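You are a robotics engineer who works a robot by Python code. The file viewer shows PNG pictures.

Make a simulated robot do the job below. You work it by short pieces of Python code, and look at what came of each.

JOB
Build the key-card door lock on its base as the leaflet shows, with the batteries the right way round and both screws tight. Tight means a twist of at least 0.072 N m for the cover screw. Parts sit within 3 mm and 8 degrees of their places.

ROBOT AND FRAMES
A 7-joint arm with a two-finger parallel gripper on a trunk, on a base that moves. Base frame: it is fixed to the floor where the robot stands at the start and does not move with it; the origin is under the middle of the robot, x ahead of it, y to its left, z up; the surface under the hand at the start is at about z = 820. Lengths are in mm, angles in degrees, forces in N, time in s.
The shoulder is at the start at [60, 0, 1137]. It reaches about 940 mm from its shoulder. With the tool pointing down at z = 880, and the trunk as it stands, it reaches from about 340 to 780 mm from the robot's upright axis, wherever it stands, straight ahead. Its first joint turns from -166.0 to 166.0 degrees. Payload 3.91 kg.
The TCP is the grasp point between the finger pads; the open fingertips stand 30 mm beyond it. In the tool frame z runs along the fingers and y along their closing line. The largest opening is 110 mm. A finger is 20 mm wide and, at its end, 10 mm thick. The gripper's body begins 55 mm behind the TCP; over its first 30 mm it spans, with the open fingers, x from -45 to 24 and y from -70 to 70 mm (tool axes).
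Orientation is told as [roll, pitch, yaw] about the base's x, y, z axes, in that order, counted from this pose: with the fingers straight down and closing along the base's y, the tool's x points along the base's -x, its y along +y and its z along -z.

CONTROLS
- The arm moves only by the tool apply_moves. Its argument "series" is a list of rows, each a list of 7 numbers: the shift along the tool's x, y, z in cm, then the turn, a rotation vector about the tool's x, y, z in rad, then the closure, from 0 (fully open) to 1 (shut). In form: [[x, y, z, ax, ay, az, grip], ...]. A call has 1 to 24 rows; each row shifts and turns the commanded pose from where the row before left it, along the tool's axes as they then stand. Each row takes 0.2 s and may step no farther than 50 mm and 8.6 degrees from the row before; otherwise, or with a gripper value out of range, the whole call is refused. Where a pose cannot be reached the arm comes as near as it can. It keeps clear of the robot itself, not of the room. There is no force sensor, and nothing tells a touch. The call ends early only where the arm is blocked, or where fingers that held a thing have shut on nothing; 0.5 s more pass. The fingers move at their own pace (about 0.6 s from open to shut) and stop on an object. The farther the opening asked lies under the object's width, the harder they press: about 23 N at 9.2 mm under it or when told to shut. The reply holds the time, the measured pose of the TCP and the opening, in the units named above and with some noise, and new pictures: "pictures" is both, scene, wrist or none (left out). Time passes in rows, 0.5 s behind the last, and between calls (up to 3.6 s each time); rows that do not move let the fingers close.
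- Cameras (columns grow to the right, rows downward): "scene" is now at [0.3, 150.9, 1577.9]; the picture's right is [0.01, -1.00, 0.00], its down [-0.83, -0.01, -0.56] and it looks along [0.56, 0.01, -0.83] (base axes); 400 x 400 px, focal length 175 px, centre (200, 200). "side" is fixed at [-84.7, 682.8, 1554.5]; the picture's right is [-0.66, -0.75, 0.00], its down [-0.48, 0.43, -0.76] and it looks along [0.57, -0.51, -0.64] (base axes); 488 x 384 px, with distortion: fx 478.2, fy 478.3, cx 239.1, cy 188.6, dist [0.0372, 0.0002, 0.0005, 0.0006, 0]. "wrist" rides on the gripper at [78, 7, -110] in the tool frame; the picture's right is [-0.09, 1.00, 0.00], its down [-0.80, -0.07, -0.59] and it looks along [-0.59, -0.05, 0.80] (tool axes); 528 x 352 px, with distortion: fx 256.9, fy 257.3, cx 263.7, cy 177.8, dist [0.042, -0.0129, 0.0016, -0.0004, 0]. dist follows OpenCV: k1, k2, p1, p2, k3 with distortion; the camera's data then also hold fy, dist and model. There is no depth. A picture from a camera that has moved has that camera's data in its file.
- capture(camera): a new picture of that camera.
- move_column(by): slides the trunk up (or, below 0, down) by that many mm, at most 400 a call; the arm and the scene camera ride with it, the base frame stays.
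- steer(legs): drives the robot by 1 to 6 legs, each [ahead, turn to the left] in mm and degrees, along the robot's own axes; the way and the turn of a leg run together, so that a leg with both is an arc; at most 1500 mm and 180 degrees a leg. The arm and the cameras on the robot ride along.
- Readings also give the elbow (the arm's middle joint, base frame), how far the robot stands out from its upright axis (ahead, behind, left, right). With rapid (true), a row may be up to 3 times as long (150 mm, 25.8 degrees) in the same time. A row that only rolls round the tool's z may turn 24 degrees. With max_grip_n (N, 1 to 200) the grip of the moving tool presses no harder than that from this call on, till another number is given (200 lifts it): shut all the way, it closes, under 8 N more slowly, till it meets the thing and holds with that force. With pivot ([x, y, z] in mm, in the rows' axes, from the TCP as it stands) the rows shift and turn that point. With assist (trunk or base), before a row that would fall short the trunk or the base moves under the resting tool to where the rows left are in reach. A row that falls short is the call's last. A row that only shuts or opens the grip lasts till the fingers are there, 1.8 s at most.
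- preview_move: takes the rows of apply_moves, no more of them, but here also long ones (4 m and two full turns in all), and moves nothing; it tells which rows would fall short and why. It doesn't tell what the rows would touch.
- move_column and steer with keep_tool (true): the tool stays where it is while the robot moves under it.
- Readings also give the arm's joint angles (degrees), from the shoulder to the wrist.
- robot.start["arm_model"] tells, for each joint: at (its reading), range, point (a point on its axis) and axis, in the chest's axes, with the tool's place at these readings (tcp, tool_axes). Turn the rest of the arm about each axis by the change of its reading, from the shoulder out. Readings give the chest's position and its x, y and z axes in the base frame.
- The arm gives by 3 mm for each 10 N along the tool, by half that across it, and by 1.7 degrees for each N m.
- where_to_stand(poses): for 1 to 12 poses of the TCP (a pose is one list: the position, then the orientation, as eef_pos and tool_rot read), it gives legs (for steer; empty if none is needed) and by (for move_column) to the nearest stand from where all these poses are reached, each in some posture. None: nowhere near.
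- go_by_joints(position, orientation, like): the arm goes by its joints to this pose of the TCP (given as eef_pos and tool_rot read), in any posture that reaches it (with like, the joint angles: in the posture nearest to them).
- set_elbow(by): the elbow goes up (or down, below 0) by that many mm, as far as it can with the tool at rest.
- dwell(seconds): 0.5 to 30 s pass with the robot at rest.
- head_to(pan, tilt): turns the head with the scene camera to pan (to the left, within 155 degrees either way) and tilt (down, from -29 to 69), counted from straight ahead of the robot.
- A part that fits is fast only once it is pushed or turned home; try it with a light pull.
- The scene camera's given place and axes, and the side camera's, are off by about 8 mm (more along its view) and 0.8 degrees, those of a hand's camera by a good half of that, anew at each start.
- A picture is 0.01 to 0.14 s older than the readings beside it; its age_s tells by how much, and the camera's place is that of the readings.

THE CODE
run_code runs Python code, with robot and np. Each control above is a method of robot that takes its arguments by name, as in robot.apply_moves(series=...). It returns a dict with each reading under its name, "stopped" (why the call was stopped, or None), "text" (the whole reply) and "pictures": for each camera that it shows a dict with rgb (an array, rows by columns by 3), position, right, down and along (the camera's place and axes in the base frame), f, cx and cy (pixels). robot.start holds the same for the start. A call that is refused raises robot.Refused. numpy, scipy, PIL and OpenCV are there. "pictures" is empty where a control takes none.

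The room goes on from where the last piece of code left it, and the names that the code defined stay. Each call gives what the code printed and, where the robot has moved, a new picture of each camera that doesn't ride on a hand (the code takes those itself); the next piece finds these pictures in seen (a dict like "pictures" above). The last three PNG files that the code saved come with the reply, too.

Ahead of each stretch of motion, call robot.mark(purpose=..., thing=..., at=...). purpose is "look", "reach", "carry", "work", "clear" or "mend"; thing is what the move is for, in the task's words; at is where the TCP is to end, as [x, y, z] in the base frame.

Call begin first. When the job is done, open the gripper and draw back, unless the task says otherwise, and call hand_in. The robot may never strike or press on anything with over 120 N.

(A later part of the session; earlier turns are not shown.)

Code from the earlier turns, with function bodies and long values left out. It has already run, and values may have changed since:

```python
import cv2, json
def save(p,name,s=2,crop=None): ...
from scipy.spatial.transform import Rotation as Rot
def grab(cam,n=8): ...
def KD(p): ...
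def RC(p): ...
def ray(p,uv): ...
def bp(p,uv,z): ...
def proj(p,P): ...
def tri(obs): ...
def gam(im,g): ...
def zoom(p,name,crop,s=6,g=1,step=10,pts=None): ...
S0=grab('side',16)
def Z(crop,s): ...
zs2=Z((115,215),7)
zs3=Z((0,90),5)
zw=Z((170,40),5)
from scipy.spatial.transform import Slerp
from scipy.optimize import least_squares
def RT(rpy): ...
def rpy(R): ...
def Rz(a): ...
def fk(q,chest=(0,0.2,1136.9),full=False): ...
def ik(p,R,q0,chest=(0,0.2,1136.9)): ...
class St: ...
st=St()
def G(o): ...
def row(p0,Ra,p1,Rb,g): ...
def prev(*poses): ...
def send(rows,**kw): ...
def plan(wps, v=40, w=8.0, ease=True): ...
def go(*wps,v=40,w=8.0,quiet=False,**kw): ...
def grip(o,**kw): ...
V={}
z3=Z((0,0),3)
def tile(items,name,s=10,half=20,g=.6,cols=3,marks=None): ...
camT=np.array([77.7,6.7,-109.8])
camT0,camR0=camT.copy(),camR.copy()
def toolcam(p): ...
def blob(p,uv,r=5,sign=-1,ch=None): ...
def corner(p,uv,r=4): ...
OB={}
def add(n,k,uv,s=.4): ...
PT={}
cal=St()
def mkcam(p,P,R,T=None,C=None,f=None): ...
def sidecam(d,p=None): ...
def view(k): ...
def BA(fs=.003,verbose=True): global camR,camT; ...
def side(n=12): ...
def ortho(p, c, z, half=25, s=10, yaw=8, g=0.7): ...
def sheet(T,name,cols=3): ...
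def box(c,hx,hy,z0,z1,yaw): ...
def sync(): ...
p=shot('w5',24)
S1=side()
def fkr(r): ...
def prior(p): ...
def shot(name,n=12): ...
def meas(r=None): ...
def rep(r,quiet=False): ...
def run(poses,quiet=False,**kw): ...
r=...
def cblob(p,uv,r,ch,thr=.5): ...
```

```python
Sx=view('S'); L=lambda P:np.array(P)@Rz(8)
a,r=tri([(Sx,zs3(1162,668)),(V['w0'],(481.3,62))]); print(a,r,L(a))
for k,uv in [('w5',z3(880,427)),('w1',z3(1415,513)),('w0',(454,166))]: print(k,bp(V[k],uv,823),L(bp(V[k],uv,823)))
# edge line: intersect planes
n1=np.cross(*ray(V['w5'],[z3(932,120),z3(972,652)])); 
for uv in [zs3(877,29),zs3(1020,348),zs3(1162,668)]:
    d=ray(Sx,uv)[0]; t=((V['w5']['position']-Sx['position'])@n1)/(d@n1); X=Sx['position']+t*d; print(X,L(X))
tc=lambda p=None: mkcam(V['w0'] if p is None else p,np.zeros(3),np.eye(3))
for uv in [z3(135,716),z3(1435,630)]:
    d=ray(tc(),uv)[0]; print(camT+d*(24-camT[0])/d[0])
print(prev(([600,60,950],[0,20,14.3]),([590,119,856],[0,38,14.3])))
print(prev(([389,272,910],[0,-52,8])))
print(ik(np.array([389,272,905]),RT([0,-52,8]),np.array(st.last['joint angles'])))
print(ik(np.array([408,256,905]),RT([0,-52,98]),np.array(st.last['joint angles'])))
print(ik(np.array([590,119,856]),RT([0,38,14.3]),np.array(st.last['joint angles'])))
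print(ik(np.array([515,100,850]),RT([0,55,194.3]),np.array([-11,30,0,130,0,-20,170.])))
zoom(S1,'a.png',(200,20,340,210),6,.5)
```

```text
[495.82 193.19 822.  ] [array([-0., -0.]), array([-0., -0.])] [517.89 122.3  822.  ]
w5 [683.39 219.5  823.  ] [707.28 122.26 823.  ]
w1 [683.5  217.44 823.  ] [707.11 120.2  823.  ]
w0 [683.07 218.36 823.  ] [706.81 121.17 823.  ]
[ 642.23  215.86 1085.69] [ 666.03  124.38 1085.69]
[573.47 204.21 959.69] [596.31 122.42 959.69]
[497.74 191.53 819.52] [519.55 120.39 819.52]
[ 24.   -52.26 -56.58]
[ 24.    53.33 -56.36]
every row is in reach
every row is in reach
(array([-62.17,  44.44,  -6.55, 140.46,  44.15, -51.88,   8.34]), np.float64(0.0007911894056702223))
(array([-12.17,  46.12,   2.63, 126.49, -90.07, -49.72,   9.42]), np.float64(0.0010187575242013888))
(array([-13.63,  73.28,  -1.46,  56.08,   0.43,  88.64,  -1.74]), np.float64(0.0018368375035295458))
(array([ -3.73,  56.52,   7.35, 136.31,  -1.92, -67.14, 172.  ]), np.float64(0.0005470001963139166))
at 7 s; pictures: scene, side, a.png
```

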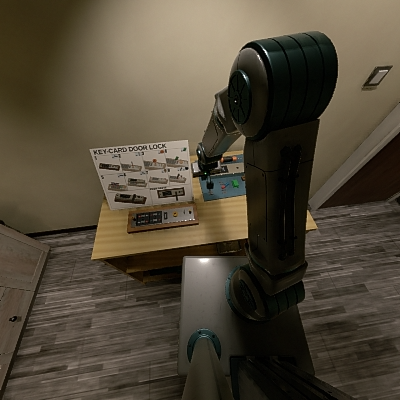

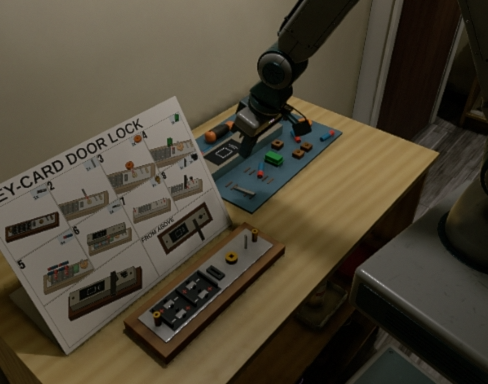

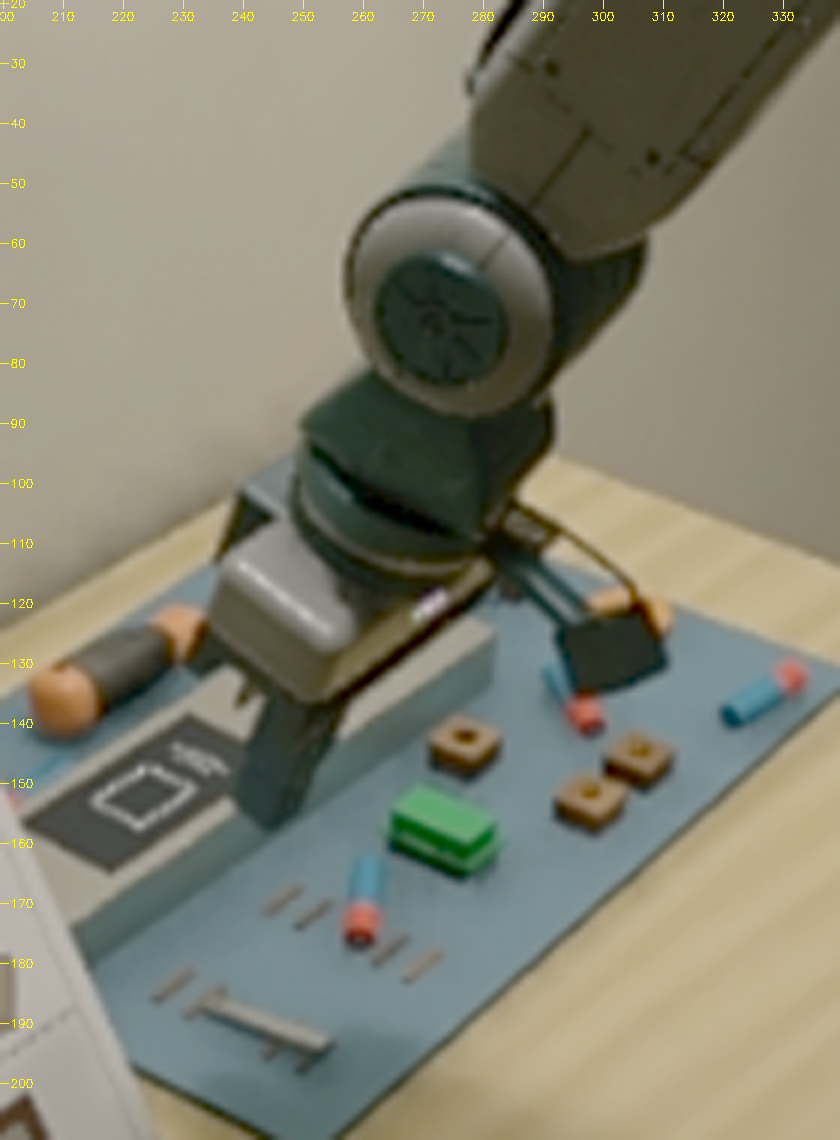

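```python
def plan(wps,v=40,w=8.0,ease=True):
    p,R,g=st.p.copy(),st.R.copy(),st.g; T=[0];Ps=[p];Rs=[R];Gs=[g];Vs=[0]
    for wp in wps:
        q=np.array(wp[0],float); o=wp[1] if len(wp)>1 else None
        Q=R if o is None else (np.array(o) if np.ndim(o)==2 else RT(o))
        h=g if len(wp)<3 or wp[2] is None else G(wp[2]); vv=wp[3] if len(wp)>3 else v
        d=max(np.linalg.norm(q-p)/vv,np.degrees(Rot.from_matrix(R.T@Q).magnitude())/w,1e-3)
        T.append(T[-1]+d);Ps.append(q);Rs.append(Q);Gs.append(h);Vs.append(vv);p,R,g=q,Q,h
    T=np.array(T);Ps=np.array(Ps);sl=Slerp(T,Rot.from_matrix(Rs)); out=[]; Vs.append(0)
    for k in range(1,len(T)):
        L=T[k]-T[k-1]; a=ease and Vs[k-1]<.6*Vs[k] and L>1.5; b=ease and Vs[k+1]<.6*Vs[k] and L>1.5
        ra=[.5] if a else []; rb=([.65,.3] if L>4 else [.45]) if b else []
        n=max(int(np.ceil(L-sum(ra)-sum(rb)-1e-9)),0 if ra or rb else 1); wt=np.array(ra+[1]*n+rb)
        for s in np.cumsum(wt)/wt.sum():
            out.append((Ps[k-1]+(Ps[k]-Ps[k-1])*s,sl(min(T[k-1]+L*s,T[-1])).as_matrix(),Gs[k]))
    return out
p=V['w5']; nearE=bp(p,z3(616,86),837.5); farE=bp(p,z3(662,240),833); print(nearE,farE,np.linalg.norm(nearE-farE),np.degrees(np.arctan2(*(farE-nearE)[1::-1])))
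ya=np.degrees(np.arctan2(*(farE-nearE)[1::-1])); Rg=RT([0,42,ya]); u=Rz(ya)[:,0]
cornerP=farE-8*u; cornerP[2]=825.8; tg=cornerP-Rg@[-10,0,30]; print(tg)
robot.mark(purpose='mend',thing='dropped spindle',at=list(map(float,tg)))
go(([555,105,950],[0,18,13],24),(tg+[-2,0,32],Rg,24))
p=shot('w6',16); save(gam(p['rgb'],.7),'a.png',3)
```

```text
[524.65 102.72 837.5 ] [578.82 114.73 833.  ] 55.67337982323788 12.500306444403764
[583.36 115.73 854.79]
t 9.8 cmd [581.36 115.73 886.79] [ 0.  42.  12.5] | eef err [ 2.24 -1.03  0.71] fk err [ 1.18 -0.68  0.87] rot err [ 0.08 -0.24 -0.05] | open 23.8 q [-12.5, 71.1, -0.4, 56.5, 0.3, 94.1, -0.3] chest [-0.8, 1.0, 1136.9]
at 10 s; pictures: scene, side, a.png
```

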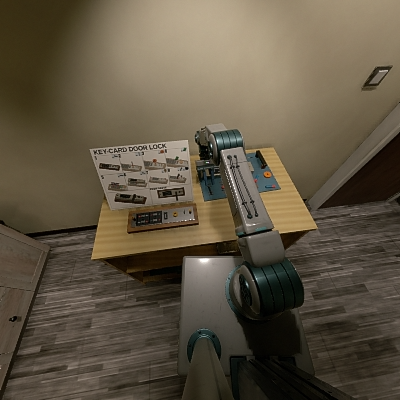

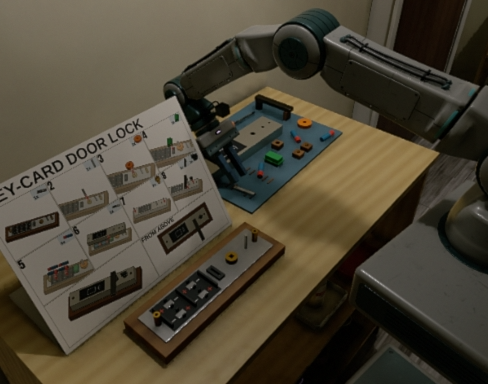

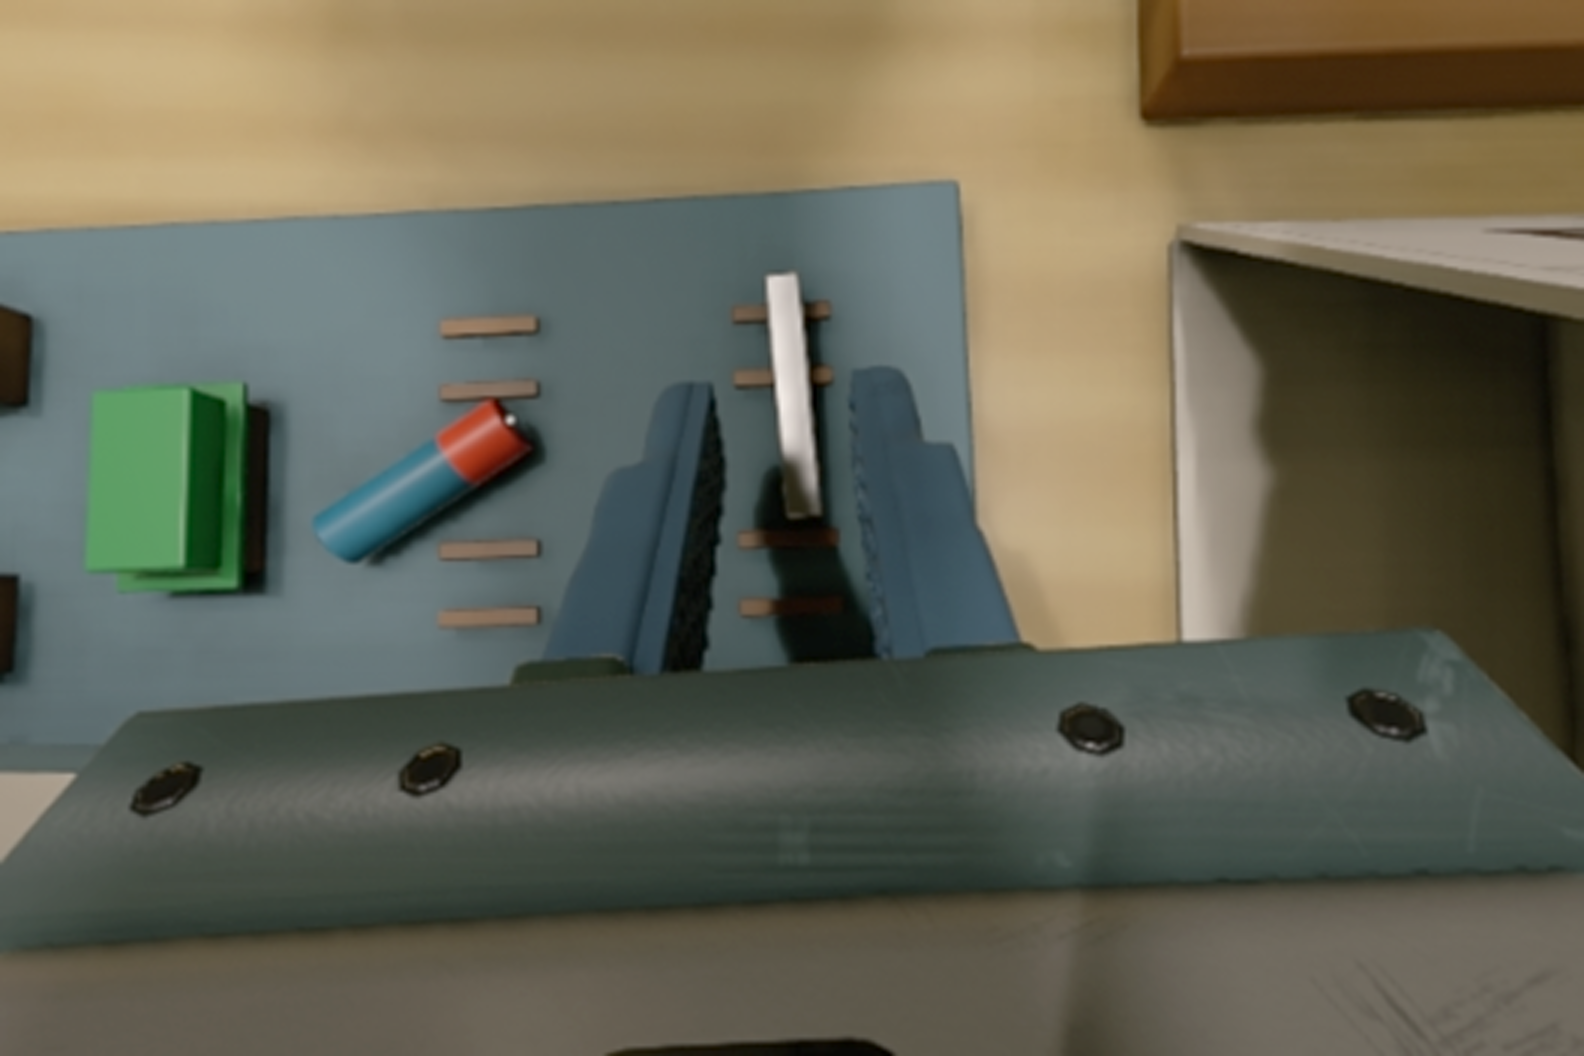

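```python
for n,uv in {'r1':z3(490,326),'r2':z3(490,389),'r3':z3(489,549),'r4':z3(489,617),'r5':z3(782,312),'r6':z3(783,377),'r7':z3(788,538),'r8':z3(791,606),'matNL':z3(959,181),'gr1':z3(183,570),'gr2':z3(246,383),'spN':z3(782,273),'spF':z3(805,515)}.items(): add(n,'w6',uv,.45)
add('spN','w5',z3(616,86)); add('spF','w5',z3(662,240)); add('r5','w5',z3(618,87),.6); add('r6','w5',z3(630,137),.5); add('r7','w5',z3(657,243),.5)
BA(verbose=['r1','r2','r3','r4','r5','r6','r7','r8','matNL','spN','spF','gr1'])
tile([(V[k],OB[n][k][0],[OB[n][k][0]]) for n in('spN','spF','matNL') for k in OB[n] if k!='S'],'a.png',10,16,.8,4)
d=PT['spF']-PT['spN']; print(np.linalg.norm(d),np.degrees(np.arctan2(d[1],d[0])),np.degrees(np.arcsin(d[2]/np.linalg.norm(d))))
```

```text
rms 0.4698222028376464 camT [  70.89    7.02 -101.55] x [ 0.93  0.54 10.65  0.42 -0.28  0.03 -0.16 -0.46  0.78 -0.56] sd [0.22 0.37 0.62 0.11 0.08 0.07 0.22 0.14 0.15 0.5 ]
S [-3.85 -2.75 -5.3  -0.18 -0.06  0.23]
w0 [-0.09 -0.17  0.06 -0.01  0.04 -0.05] [ 0.3  -0.04  0.63]
w1 [ 0.11  0.28  0.11  0.04 -0.03  0.03] [ 0.24 -0.47 -0.08]
w2 [ 0.11  0.19  0.05  0.02 -0.01  0.03] [ 0.17  0.53 -0.18]
w3 [-0.25 -0.03 -0.02  0.01  0.01 -0.01] [-0.3   0.99  0.3 ]
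w5 [-0.05 -0.23  0.01 -0.05  0.   -0.02] [-0.12 -0.29 -0.02]
w6 [ 0.15 -0.03 -0.23  0.01 -0.02  0.01] [ 1.65 -0.82  0.59]
matNL [490.19 139.82 825.93] sd [0.49 0.45 0.75] res 0.46
gr1 [609.68 -14.58 848.89] sd [0.39 0.28 0.58] res 0.51
r1 [542.19  31.32 829.07] sd [0.4  0.33 0.63] res 0.22
r2 [557.91  34.25 829.12] sd [0.38 0.31 0.59] res 0.42
r3 [596.17  41.18 829.2 ] sd [0.38 0.31 0.59] res 0.28
r4 [611.93  44.12 829.26] sd [0.39 0.31 0.61] res 0.31
r5 [529.03 102.16 829.08] sd [0.43 0.35 0.68] res 0.3
r6 [544.79 104.83 828.9 ] sd [0.42 0.34 0.69] res 0.17
r7 [583.09 111.97 829.12] sd [0.44 0.36 0.79] res 0.51
r8 [598.84 114.97 829.02] sd [0.45 0.35 0.81] res 0.2
spN [523.85 102.34 839.32] sd [0.42 0.36 0.66] res 0.36
spF [577.74 115.09 834.73] sd [0.45 0.37 0.87] res 0.4
55.567721306460065 13.312399298868279 -4.742349297385264
at 10 s; pictures: a.png
```

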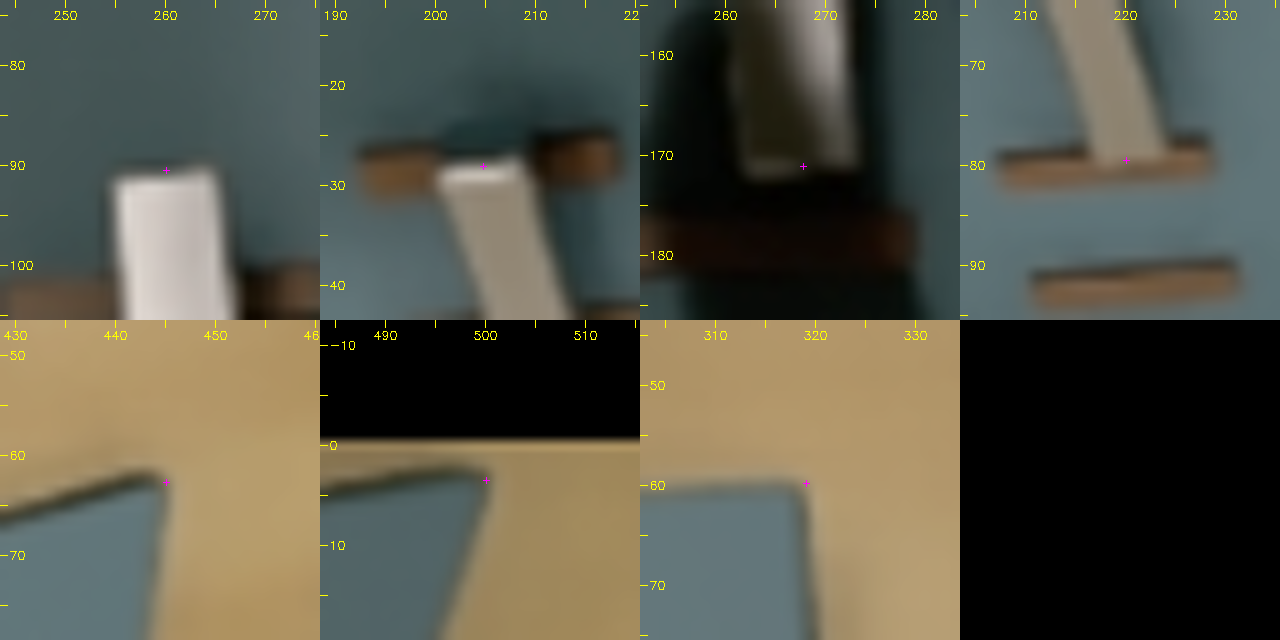

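```python
def resync(g=.8,pose=None):
    P,R=pose or meas(); st.p=st.p+g*(P-st.p); st.R=Rot.from_rotvec(g*Rot.from_matrix(R@st.R.T).as_rotvec()).as_matrix()@st.R
resync(1,(V['w6']['P'],V['w6']['R']))
ya=13.3; Rg=RT([0,42,ya]); u=Rz(ya)[:,0]
cornerP=PT['spF']-7.5*u; cornerP[2]=826.4; tg=cornerP-Rg@[-10,0,30]; print(tg)
go((tg,Rg,18),v=16)
p=shot('w7'); grip(0); p=shot('w8')
tile([(V[k],(260,120),proj(V[k],[PT['spN'],PT['spF'],PT['r5'],PT['r7']])) for k in('w7','w8')],'a.png',5,75,.7,2)
```

```text
[582.74 116.27 855.39]
t 10.9 cmd [582.74 116.27 855.39] [ 0.  42.  13.3] | eef err [-1.24 -0.17  2.31] fk err [-1.37  1.02  0.94] rot err [ 0.06 -0.04 -0.24] | open 18.2 q [-12.8, 74.8, -0.3, 54.3, 0.0, 92.8, -0.5] chest [-0.9, 1.0, 1137.0]
t 11.4 cmd [582.74 116.27 855.39] [ 0.  42.  13.3] | eef err [-1.04 -0.47  2.21] fk err [-0.54  0.42  1.65] rot err [-0.17 -0.05  0.08] | open 7.2 q [-12.9, 75.0, -0.4, 53.8, -0.2, 93.2, -0.6] chest [-1.2, 0.6, 1137.0]
at 11 s; pictures: scene, side, a.png
```

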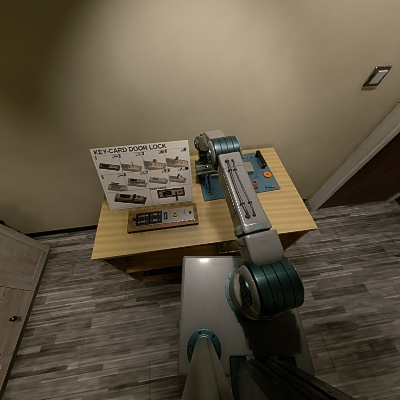

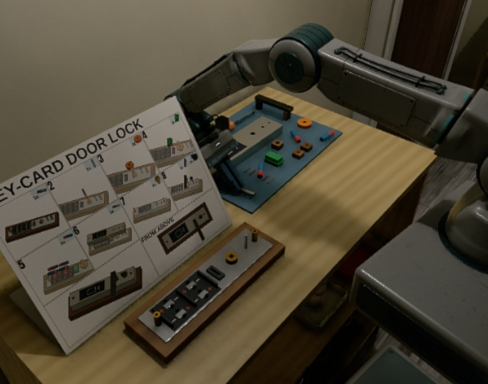

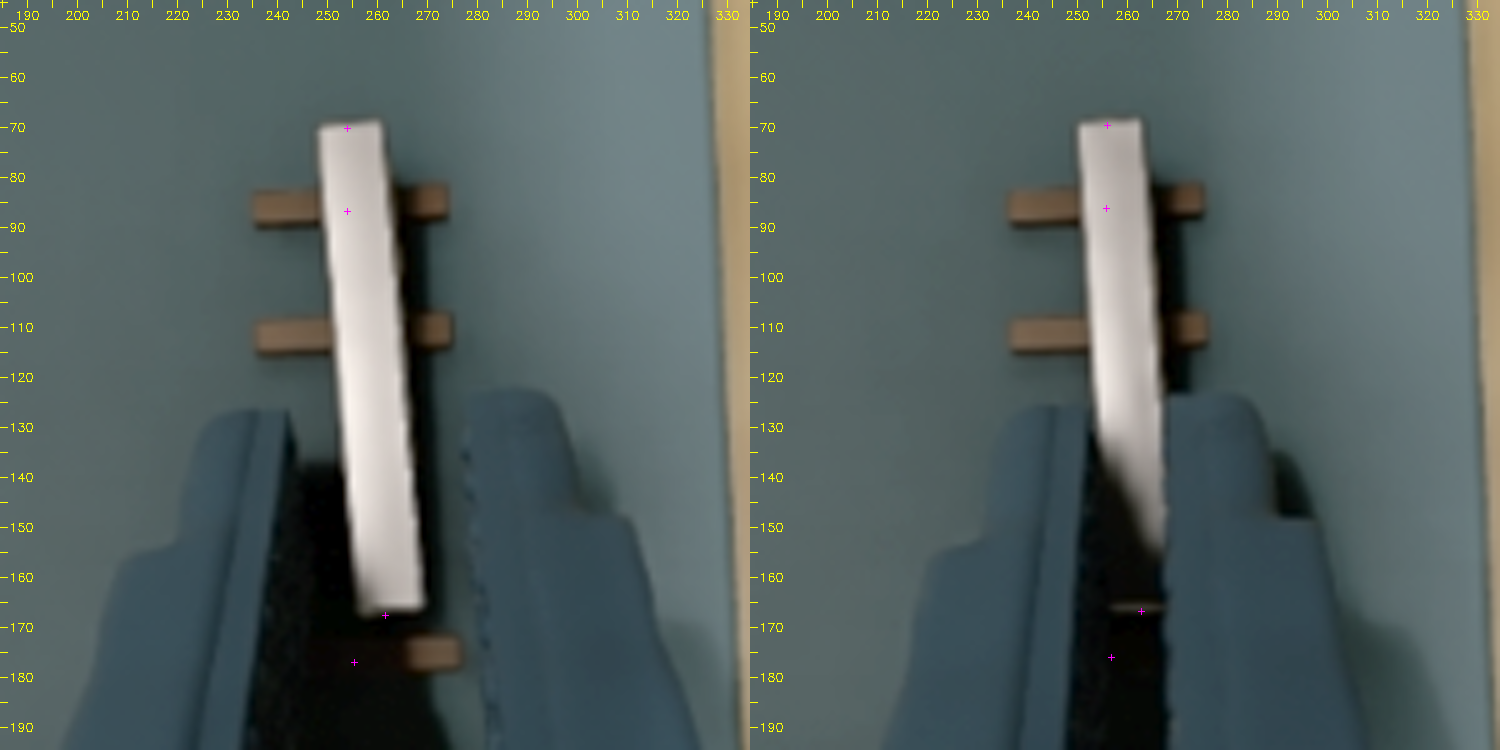

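```python
def pnp(p,obs,sp=.5,sr=.08):
    P0,Ra=prior(p)
    def cam(d): return mkcam(p,P0+d[:3],Rot.from_rotvec(np.radians(d[3:])).as_matrix()@Ra)
    X=np.array([PT[n] if isinstance(n,str) else n for n,_ in obs]); U=np.array([u for _,u in obs])
    s=least_squares(lambda d:np.r_[((proj(cam(d),X)-U)/.4).ravel(),d[:3]/sp,d[3:]/sr],np.zeros(6),loss='soft_l1',f_scale=2); d=s.x
    p['P'],p['R']=P0+d[:3],Rot.from_rotvec(np.radians(d[3:])).as_matrix()@Ra; p.update(cam(d)); print('pnp',d,'res',np.abs(proj(p,X)-U).max().round(2),'P-cmd',p['P']-p['cp'])
p=V['w8']; pnp(p,[('r5',(255.8,85.5)),('r6',(256.3,111.2)),('spN',(256.5,68.4)),('spF',(262.3,166))])
inT=lambda p,X:(np.array(X)-p['P'])@p['R']
a,b=inT(p,PT['spN']),inT(p,PT['spF']); print(a,b); sd_=(a-b); sd_[1]=0; sd_/=np.linalg.norm(sd_); print(np.degrees(np.arctan2(sd_[0],sd_[2])))
sp_n=np.array([-sd_[2],0,sd_[0]]); sp_tip=a+4*sp_n; print(sp_tip)
robot.mark(purpose='carry',thing='spindle',at=[385,272,900])
go((st.p+[-3,-3,25],None,None,20),([490,110,935],[0,14,11]),([415,270,945],[0,-6,9]),v=32,w=7)
p=shot('b0',20); save(gam(p['rgb'],.7),'a.png',3)
```

```text
pnp [ 0.44 -0.03 -0.21  0.   -0.01  0.03] res 0.71 P-cmd [-0.25  0.12  1.61]
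[33.   -0.01 53.48] [-11.24  -0.09  19.85]
52.75760684014739
[30.58 -0.01 56.67]
t 14.7 cmd [415. 270. 945.] [ 0. -6.  9.] | eef err [-0.6 -1.  -1.1] fk err [-2.18  1.99 -0.03] rot err [-0.01  0.    0.05] | open 7.2 q [-43.1, 31.6, -5.1, 120.8, -0.8, 22.5, 30.5] chest [-0.9, 1.1, 1136.9]
at 15 s; pictures: scene, side, a.png
```

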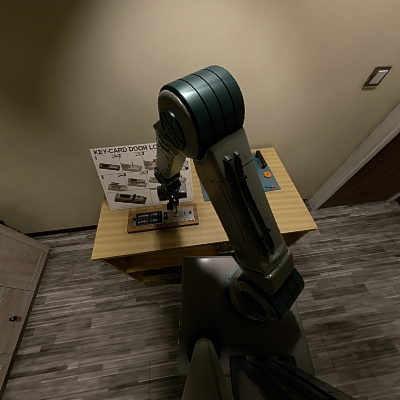

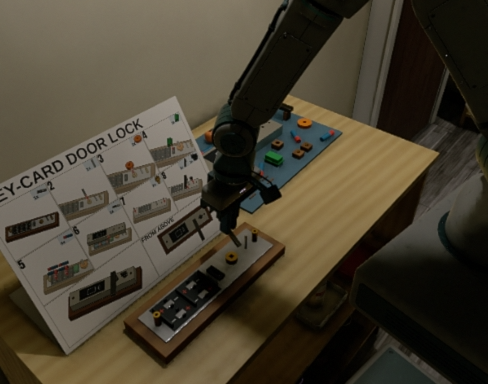

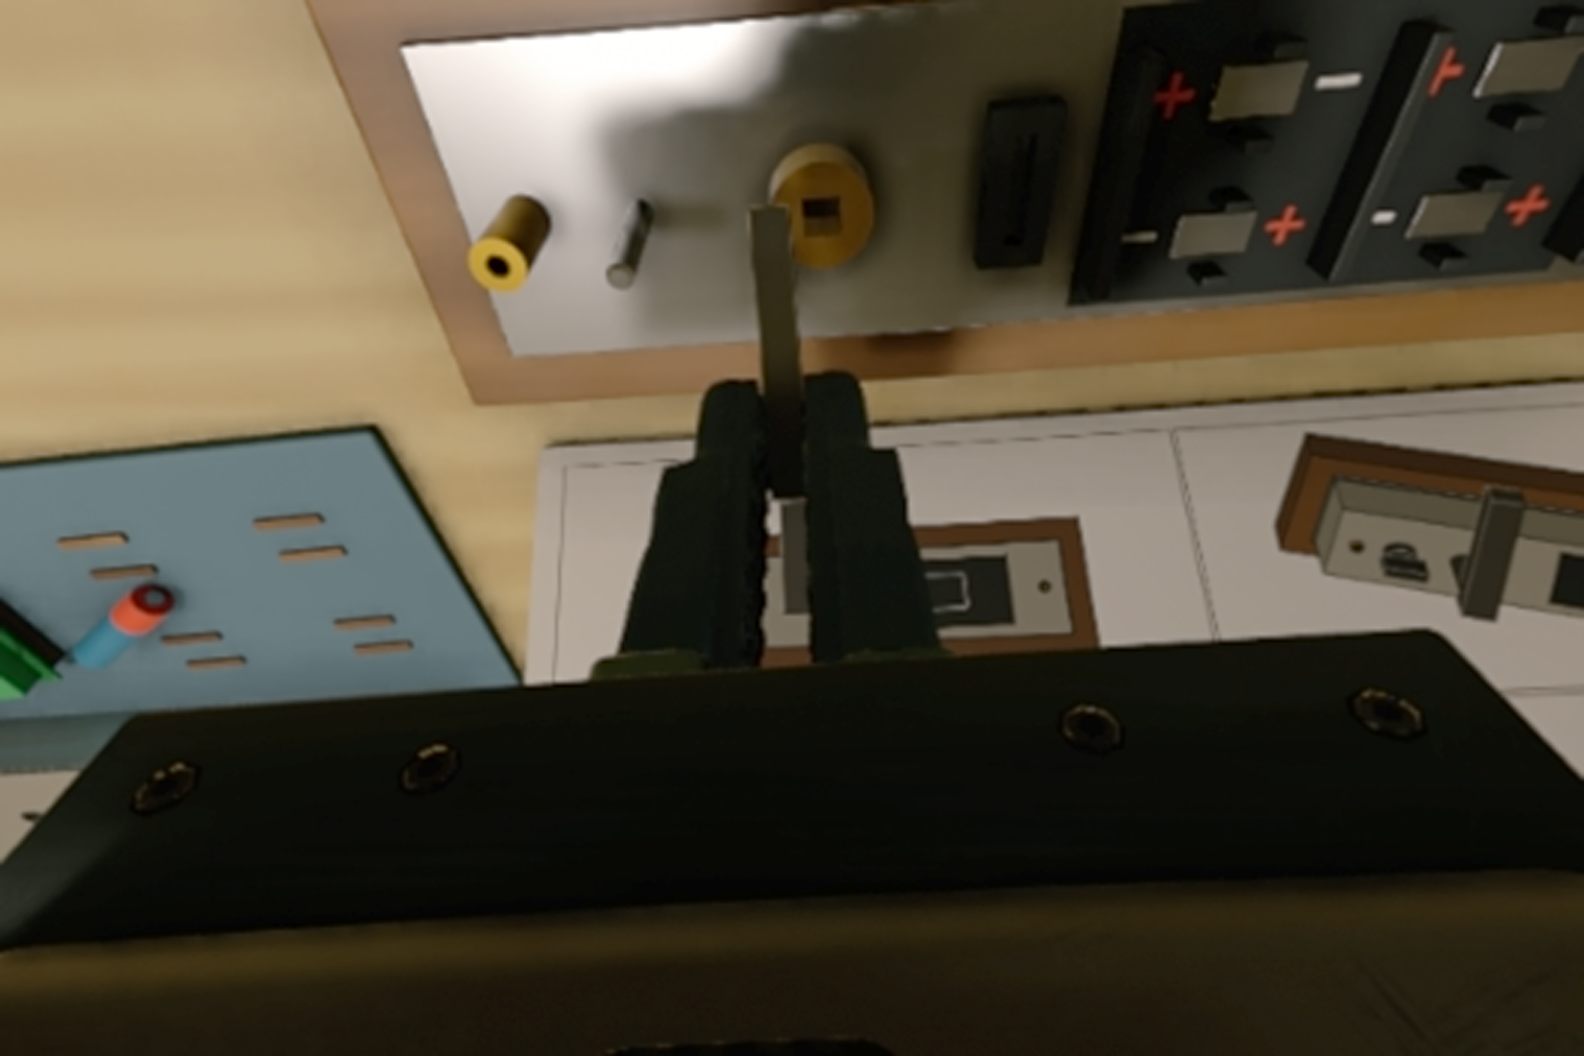

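```python
for k,p in V.items():
    Rg_=p['gR'].T@camR0; Pg=p['gpos']-Rg_@camT0; f=p['fk'] if 'fk' in p else fk(p['q'],p['chest'])
    dr=lambda A,B:np.degrees(Rot.from_matrix(A@B.T).as_rotvec())
    print(k,'g-e',Pg-p['ep'],'fk-e',f[0]-p['ep'],'c-e',p['cp']-p['ep'],'BA-e',p['P']-p['ep'],'| rot g-e',dr(Rg_,p['eR']),'fk-e',dr(f[1],p['eR']))
print(robot.capture(camera='wrist')['pictures']['wrist']['position'],V['b0']['gpos'])
```

```text
w0 g-e [-0.76 -0.79 -1.62] fk-e [-0.58  0.9  -0.48] c-e [-0.8  0.5 -0.9] BA-e [-0.5   0.46 -0.27] | rot g-e [-0.03 -0.07  0.13] fk-e [-0.02 -0.01  0.1 ]
w1 g-e [ 1.46  1.3  -0.15] fk-e [ 0.18  0.22 -0.41] c-e [ 0.   0.9 -0.1] BA-e [ 0.24  0.43 -0.18] | rot g-e [-0.   -0.13  0.09] fk-e [ 0.01  0.   -0.04]
w2 g-e [-0.22 -0.58  0.16] fk-e [-0.2  -0.65 -0.76] c-e [-0.2 -0.8 -0.3] BA-e [-0.03 -0.27 -0.48] | rot g-e [ 0.07 -0.09  0.17] fk-e [-0.    0.01 -0.08]
w3 g-e [-0.11 -1.06  0.04] fk-e [-0.07 -0.26 -0.97] c-e [ 0.  -1.2 -1. ] BA-e [-0.3  -0.21 -0.7 ] | rot g-e [ 0.   -0.15  0.06] fk-e [0.01 0.01 0.02]
w4 g-e [-0.08 -0.98  0.05] fk-e [-0.07  0.14 -0.97] c-e [-0.1 -0.8 -1. ] BA-e [-0.05  0.09 -0.68] | rot g-e [-0.01 -0.16  0.06] fk-e [0.01 0.01 0.02]
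w5 g-e [-1.71 -1.47  0.13] fk-e [-1.47 -1.03 -0.71] c-e [-0.96 -0.67 -0.46] BA-e [-1.08 -0.96 -0.49] | rot g-e [-0.01  0.    0.08] fk-e [ 0.05  0.08 -0.17]
w6 g-e [-0.77 -0.03  0.12] fk-e [-1.06  0.35  0.16] c-e [-2.24  1.03 -0.71] BA-e [-0.59  0.21 -0.12] | rot g-e [ 0.15 -0.07  0.11] fk-e [ 0.07 -0.08 -0.09]
w7 g-e [ 0.1   0.24 -2.46] fk-e [-0.13  1.2  -1.37] c-e [ 1.24  0.17 -2.31] BA-e [-0.09  0.84 -0.96] | rot g-e [ 0.13 -0.14  0.19] fk-e [-0.02 -0.1   0.06]
w8 g-e [ 1.04  0.46 -1.81] fk-e [ 0.51  0.89 -0.57] c-e [ 1.04  0.47 -2.21] BA-e [ 0.8   0.59 -0.6 ] | rot g-e [ 0.27 -0.03 -0.01] fk-e [ 0.09  0.   -0.04]
b0 g-e [0.1  2.52 0.13] fk-e [-1.58  2.99  1.07] c-e [0.6 1.  1.1] BA-e [-1.11  2.09  0.75] | rot g-e [ 0.04 -0.07  0.18] fk-e [-0.02  0.01  0.1 ]
[ 325.7  263.9 1045. ] [ 325.7  263.9 1045. ]
at 15 s; pictures: none, as the robot has not moved
```

```python
def prior(p):
    f=p['fk'] if 'fk' in p else fk(p['q'],p['chest']); R=Rot.from_matrix([f[1],p['eR']]).mean().as_matrix()
    return .44*f[0]+.28*p['ep']+.28*(p['gpos']-R@np.array([77.8,6.8,-109.7])),R
def meas(r=None):
    r=r or st.last; f=fkr(r); return .6*f[0]+.4*np.array(r['eef_pos']),Rot.from_matrix([f[1],RT(r['tool_rot'])]).mean().as_matrix()
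p=V['b0']
for n,uv in {'r1':z3(93,543),'r2':z3(125,574),'r3':z3(191,640),'r4':z3(216,664),'r5':z3(289,523),'r6':z3(313,555),'r7':z3(365,624),'r8':z3(384,649),'matNL':z3(373,431),'hub':z3(822,216),'pin':z3(620,275),'plNR':z3(401,45),'plFR':z3(512,357),'x1':z3(1175,96),'x3':z3(1285,225),'x4':z3(1528,205),'m1':z3(1338,81)}.items(): add(n,'b0',uv,.45)
add('postR','b0',blob(p,z3(498,264),7),.25)
for n,uv in {'hub':blob(S0,zs2(815,288),4),'postR':zs2(979,111),'pin':zs2(916,147),'plNR':zs2(1108,210),'plFR':zs2(918,91),'x1':zs2(664,516),'x3':zs2(486,535),'x4':zs2(325,670),'x2':zs2(511,649),'m1':zs2(569,600),'postL':zs2(291,696),'plNL':zs2(360,892),'plFL':zs2(159,721)}.items(): add(n,'S',uv,.35)
BA(verbose=['hub','postR','pin','plNR','plFR','x1','x3','x4','m1','matNL'])
sheet([ortho(V['b0'],PT['hub'],PT['hub'][2],20,14),ortho(view('S'),PT['hub'],PT['hub'][2],20,14)],'a.png',2)
sheet([ortho(V['b0'],PT['hub']+[-6,45,0],PT['x1'][2],(60,160),5)],'b.png',1)
```

```text
rms 0.4493371522868393 camT [  70.84    7.06 -101.46] x [ 0.97  0.52 10.75  0.45 -0.26 -0.02 -0.32 -0.46  0.81 -0.61] sd [0.2  0.36 0.62 0.1  0.07 0.06 0.21 0.14 0.15 0.5 ]
S [-3.49  0.34 -7.05 -0.32 -0.04  0.21]
b0 [-0.14 -0.24  0.02 -0.01  0.02 -0.08] [-1.41  0.67 -0.57]
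w0 [-0.06 -0.04  0.1   0.02  0.02 -0.02] [ 0.27 -0.41  0.35]
w1 [-0.06  0.05  0.1   0.01 -0.01  0.03] [ 0.39 -0.45 -0.04]
w2 [ 0.14  0.15 -0.01  0.01 -0.01  0.03] [ 0.17  0.36 -0.01]
w3 [-0.2   0.04 -0.03  0.01  0.01 -0.01] [-0.31  0.79  0.52]
w5 [ 0.11 -0.08  0.04 -0.03 -0.02  0.01] [-0.04 -0.38  0.25]
w6 [ 0.2   0.1  -0.25  0.01 -0.03  0.  ] [ 1.78 -0.87  0.58]
matNL [490.21 140.13 825.36] sd [0.44 0.34 0.59] res 0.56
hub [398.55 278.77 858.18] sd [0.88 0.44 2.04] res 0.18
pin [405.39 235.54 880.17] sd [1.32 0.69 2.64] res 0.06
plNR [374.21 187.92 846.  ] sd [0.79 1.21 2.76] res 0.1
plFR [444.99 198.59 849.21] sd [2.35 1.51 3.81] res 0.07
x1 [372.4  354.93 846.7 ] sd [0.59 0.8  1.6 ] res 0.14
x3 [398.54 393.81 846.28] sd [0.71 1.   1.5 ] res 0.01
x4 [390.83 449.62 846.31] sd [0.68 1.28 1.41] res 0.19
m1 [367.91 389.82 845.62] sd [0.57 0.97 1.49] res 0.01
postR [407.66 208.74 875.15] sd [1.58 1.21 3.3 ] res 0.02
at 15 s; pictures: a.png, b.png
```

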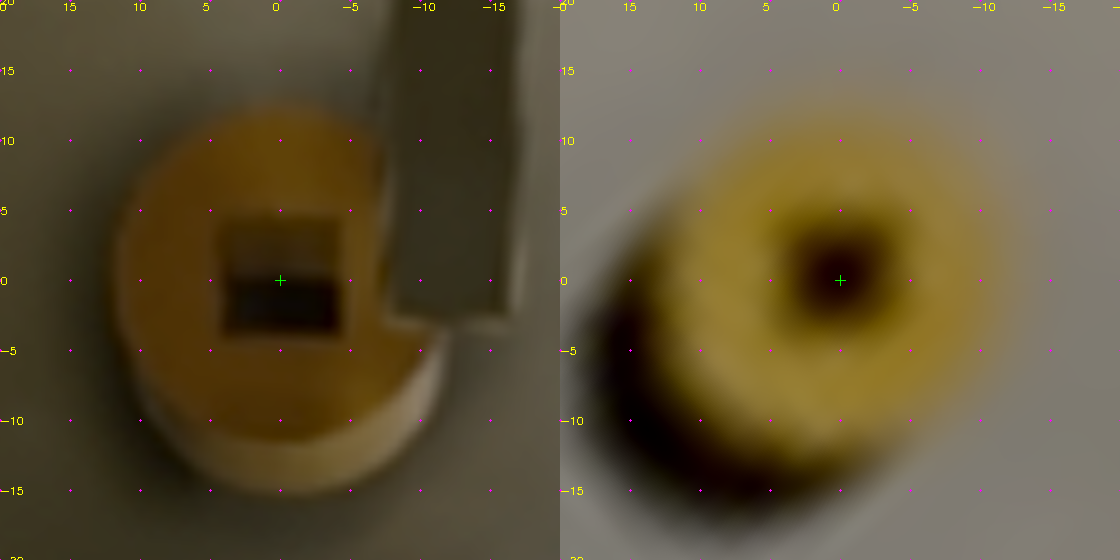

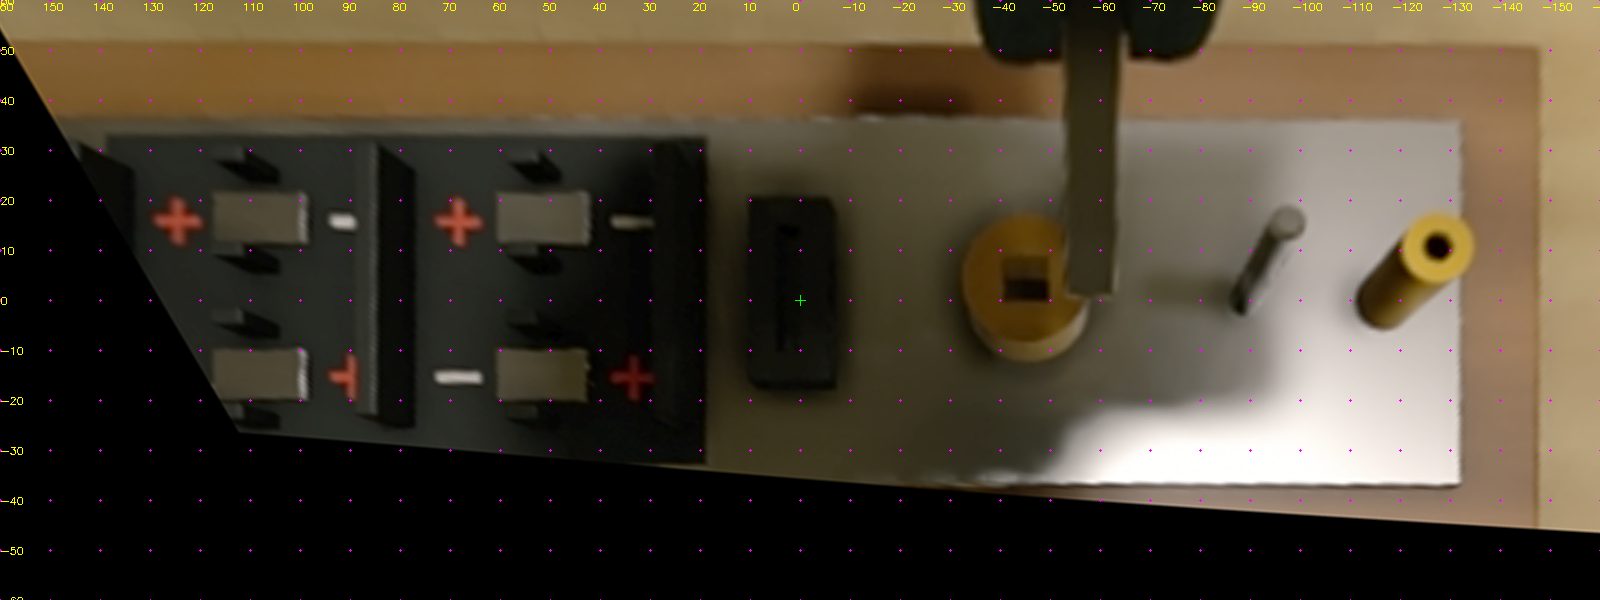

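```python
resync(.7,(V['b0']['P'],V['b0']['R']))
Ri=RT([0,-52.8,8]); tip=PT['hub']+[0.3,0,12]
print(prev((tip-Ri@sp_tip,Ri)))
go((tip-Ri@sp_tip,Ri),w=6.5)
p=shot('b1',20); save(gam(p['rgb'],.7),'a.png',3); S2=side()
zoom(S2,'b.png',(200,205,280,285),12,.6,pts=proj(S2,[p['P']+p['R']@(sp_tip-sd_*k) for k in(0,20,40)]))
```

```text
every row is in reach
t 17.0 cmd [372.46 275.08 928.8 ] [  0.  -52.8   8. ] | eef err [0.64 0.72 0.7 ] fk err [-0.24  0.67 -0.26] rot err [-0.25  0.09  0.05] | open 7.2 q [-104.7, 56.2, -48.8, 142.7, 21.6, -29.4, 50.6] chest [-0.7, 0.9, 1136.9]
at 17 s; pictures: scene, side, a.png, b.png
```

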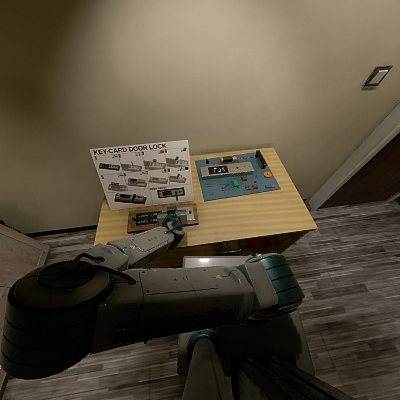

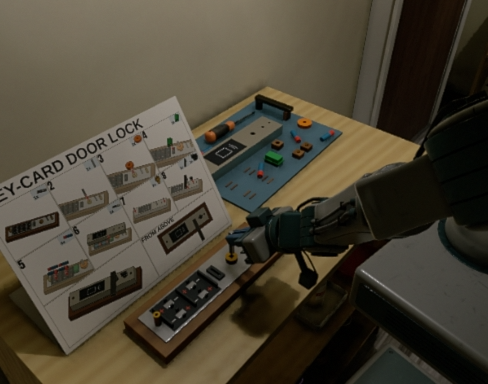

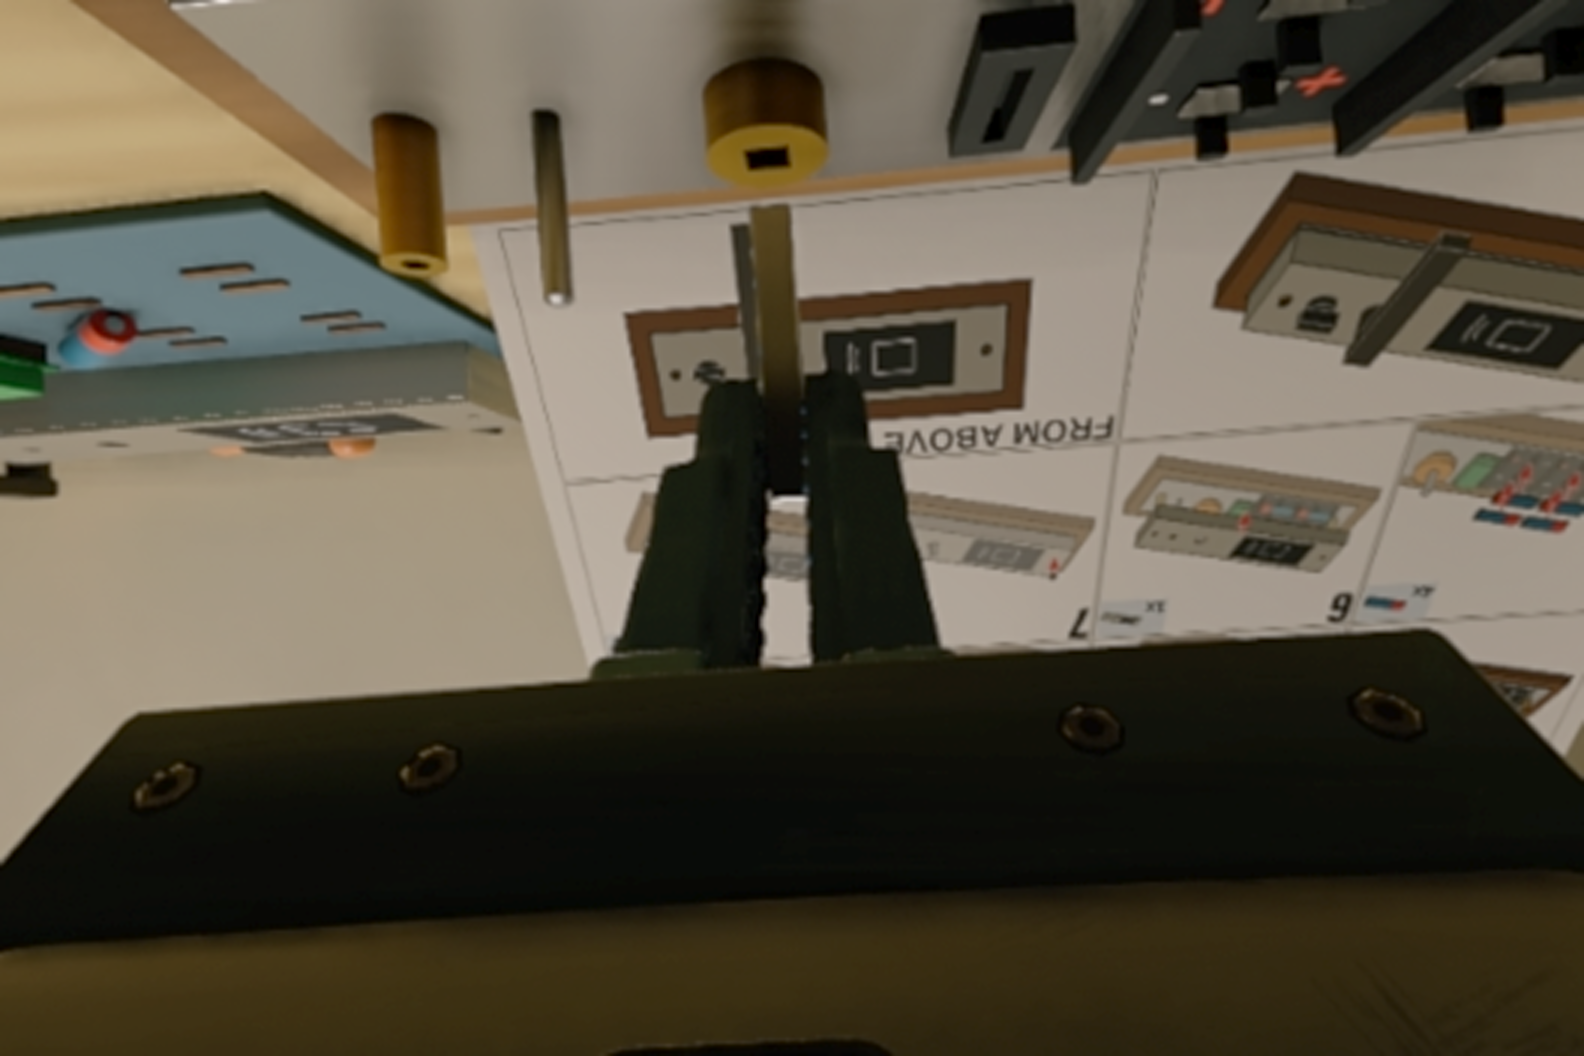

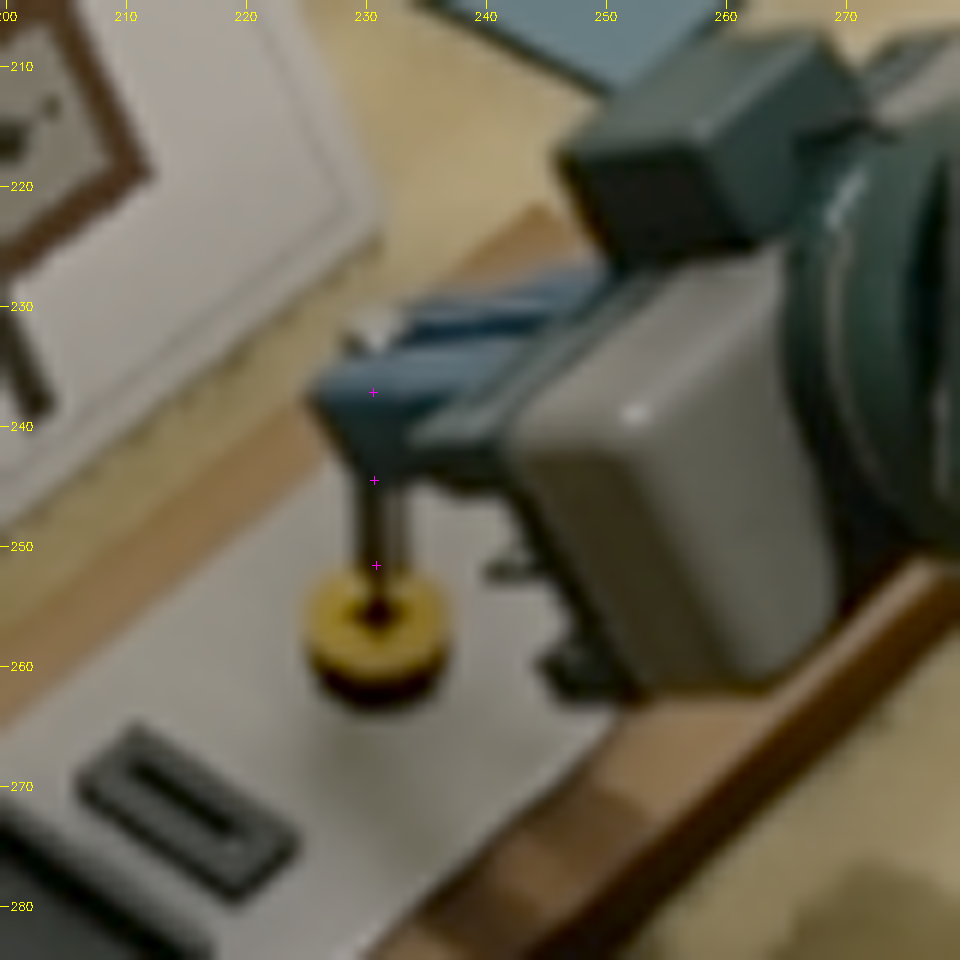

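```python
p=V['b1']
for n,uv in {'r2':z3(68,305),'r4':z3(197,343),'r5':z3(217,273),'r6':z3(255,288),'r7':z3(331,319),'r8':z3(356,329),'matNL':z3(264,199),'pin':z3(558,298),'x3':z3(1321,81),'postR':z3(414,265),'pan3':z3(384,413),'pan4':z3(443,428),'covL':z3(488,430),'covBig':z3(113,444)}.items(): add(n,'b1',uv,.8 if n[:3] in('pan','mat') else .45)
add('hub','b1',blob(p,z3(768,157),9),.3); print(OB['hub']['b1'],z3(768,157))
add('hub','b1',z3(768,157.5),.3)
add('lf1','b0',blob(V['b0'],z3(1045,587),5),.25); add('lf1','b1',blob(p,z3(987,350),4),.25)
add('lf2','b0',blob(V['b0'],z3(1357,547),5),.25); add('lf2','b1',blob(p,z3(1285,301),5),.25)
add('lf3','b0',z3(1078,518)); add('lf3','b1',z3(1032,279)); add('lf3','S',zs3(835,824));add('lf1','S',zs3(834,758))
add('lf4','b0',z3(1307,434)); add('lf4','b1',z3(1297,171))
BA(verbose=['hub','postR','pin','plNR','plFR','x1','x3','x4','m1','matNL','lf1','lf2','lf3','covBig'])
p=V['b1']; print('tip',p['P']+p['R']@sp_tip,'axis',p['R']@sd_)
t=p['P']+p['R']@sp_tip
tile([(p,(256,60),None,[proj(p,l) for l in box(t,4,4,t[2],t[2]+55,8)[:1]+box(PT['hub'],4.3,4.3,PT['hub'][2],0,8)[:1]]),(p,(256,60))],'a.png',12,30,.6,2)
S2=sidecam(cal.sd,S2); print(proj(S2,[t+[0,0,55],t,PT['hub']]))
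```

```text
(array([255.46,  52.27]), 0.3) (255.5, 51.833333333333336)
rms 0.8176615740782862 camT [  70.73    7.04 -101.19] x [ 0.97  0.45 11.03  0.45 -0.26 -0.   -0.37 -0.47  0.77 -0.53] sd [0.19 0.34 0.57 0.1  0.06 0.05 0.2  0.14 0.14 0.45]
S [-2.56  0.76 -5.84 -0.34 -0.    0.16]
b0 [-0.25 -0.12  0.02 -0.01  0.03 -0.09] [-1.52  0.79 -0.58]
b1 [ 0.07 -0.1   0.06 -0.03 -0.    0.  ] [ 0.2   0.36 -0.31]
w0 [-0.05 -0.05  0.1   0.02  0.02 -0.02] [ 0.28 -0.42  0.34]
w1 [-0.08  0.01  0.13  0.02 -0.02  0.04] [ 0.37 -0.49 -0.02]
w2 [ 0.16  0.16 -0.01  0.01 -0.01  0.02] [ 0.19  0.37 -0.01]
w3 [-0.2   0.06 -0.03  0.01  0.01 -0.01] [-0.32  0.8   0.52]
w5 [ 0.1  -0.09 -0.02 -0.02 -0.02  0.  ] [-0.05 -0.39  0.19]
w6 [ 0.25  0.13 -0.27  0.01 -0.03  0.01] [ 1.83 -0.84  0.56]
covBig [692.43 -48.68 857.44] sd [0.56 0.33 0.69] res 0.17
matNL [489.98 140.08 824.84] sd [0.42 0.32 0.51] res 2.74
hub [398.19 278.91 858.83] sd [0.51 0.27 0.47] res 0.18
pin [404.18 236.23 882.49] sd [0.5  0.3  0.47] res 0.33
plNR [374.04 188.25 846.4 ] sd [0.67 1.   2.18] res 0.16
plFR [444.32 199.07 850.08] sd [1.96 1.29 3.07] res 0.06
x1 [372.23 354.78 847.07] sd [0.49 0.56 0.99] res 0.13
x3 [398.33 393.51 846.64] sd [0.56 0.58 0.59] res 0.1
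x4 [390.63 449.26 846.61] sd [0.57 0.85 0.84] res 0.24
m1 [367.76 389.59 845.96] sd [0.49 0.66 0.89] res 0.01
postR [408.13 208.46 873.89] sd [0.43 0.31 0.47] res 0.3
lf1 [501.67 357.88 873.18] sd [0.79 0.46 0.57] res 0.17
lf2 [485.35 451.52 866.46] sd [0.91 0.92 0.67] res 0.03
lf3 [488.68 369.6  854.46] sd [0.9  0.56 0.69] res 0.29
tip [398.95 278.88 869.81] axis [-0. -0. -1.]
[[230.53 231.44]
 [230.8  251.63]
 [231.09 255.71]]
at 17 s; pictures: a.png
```

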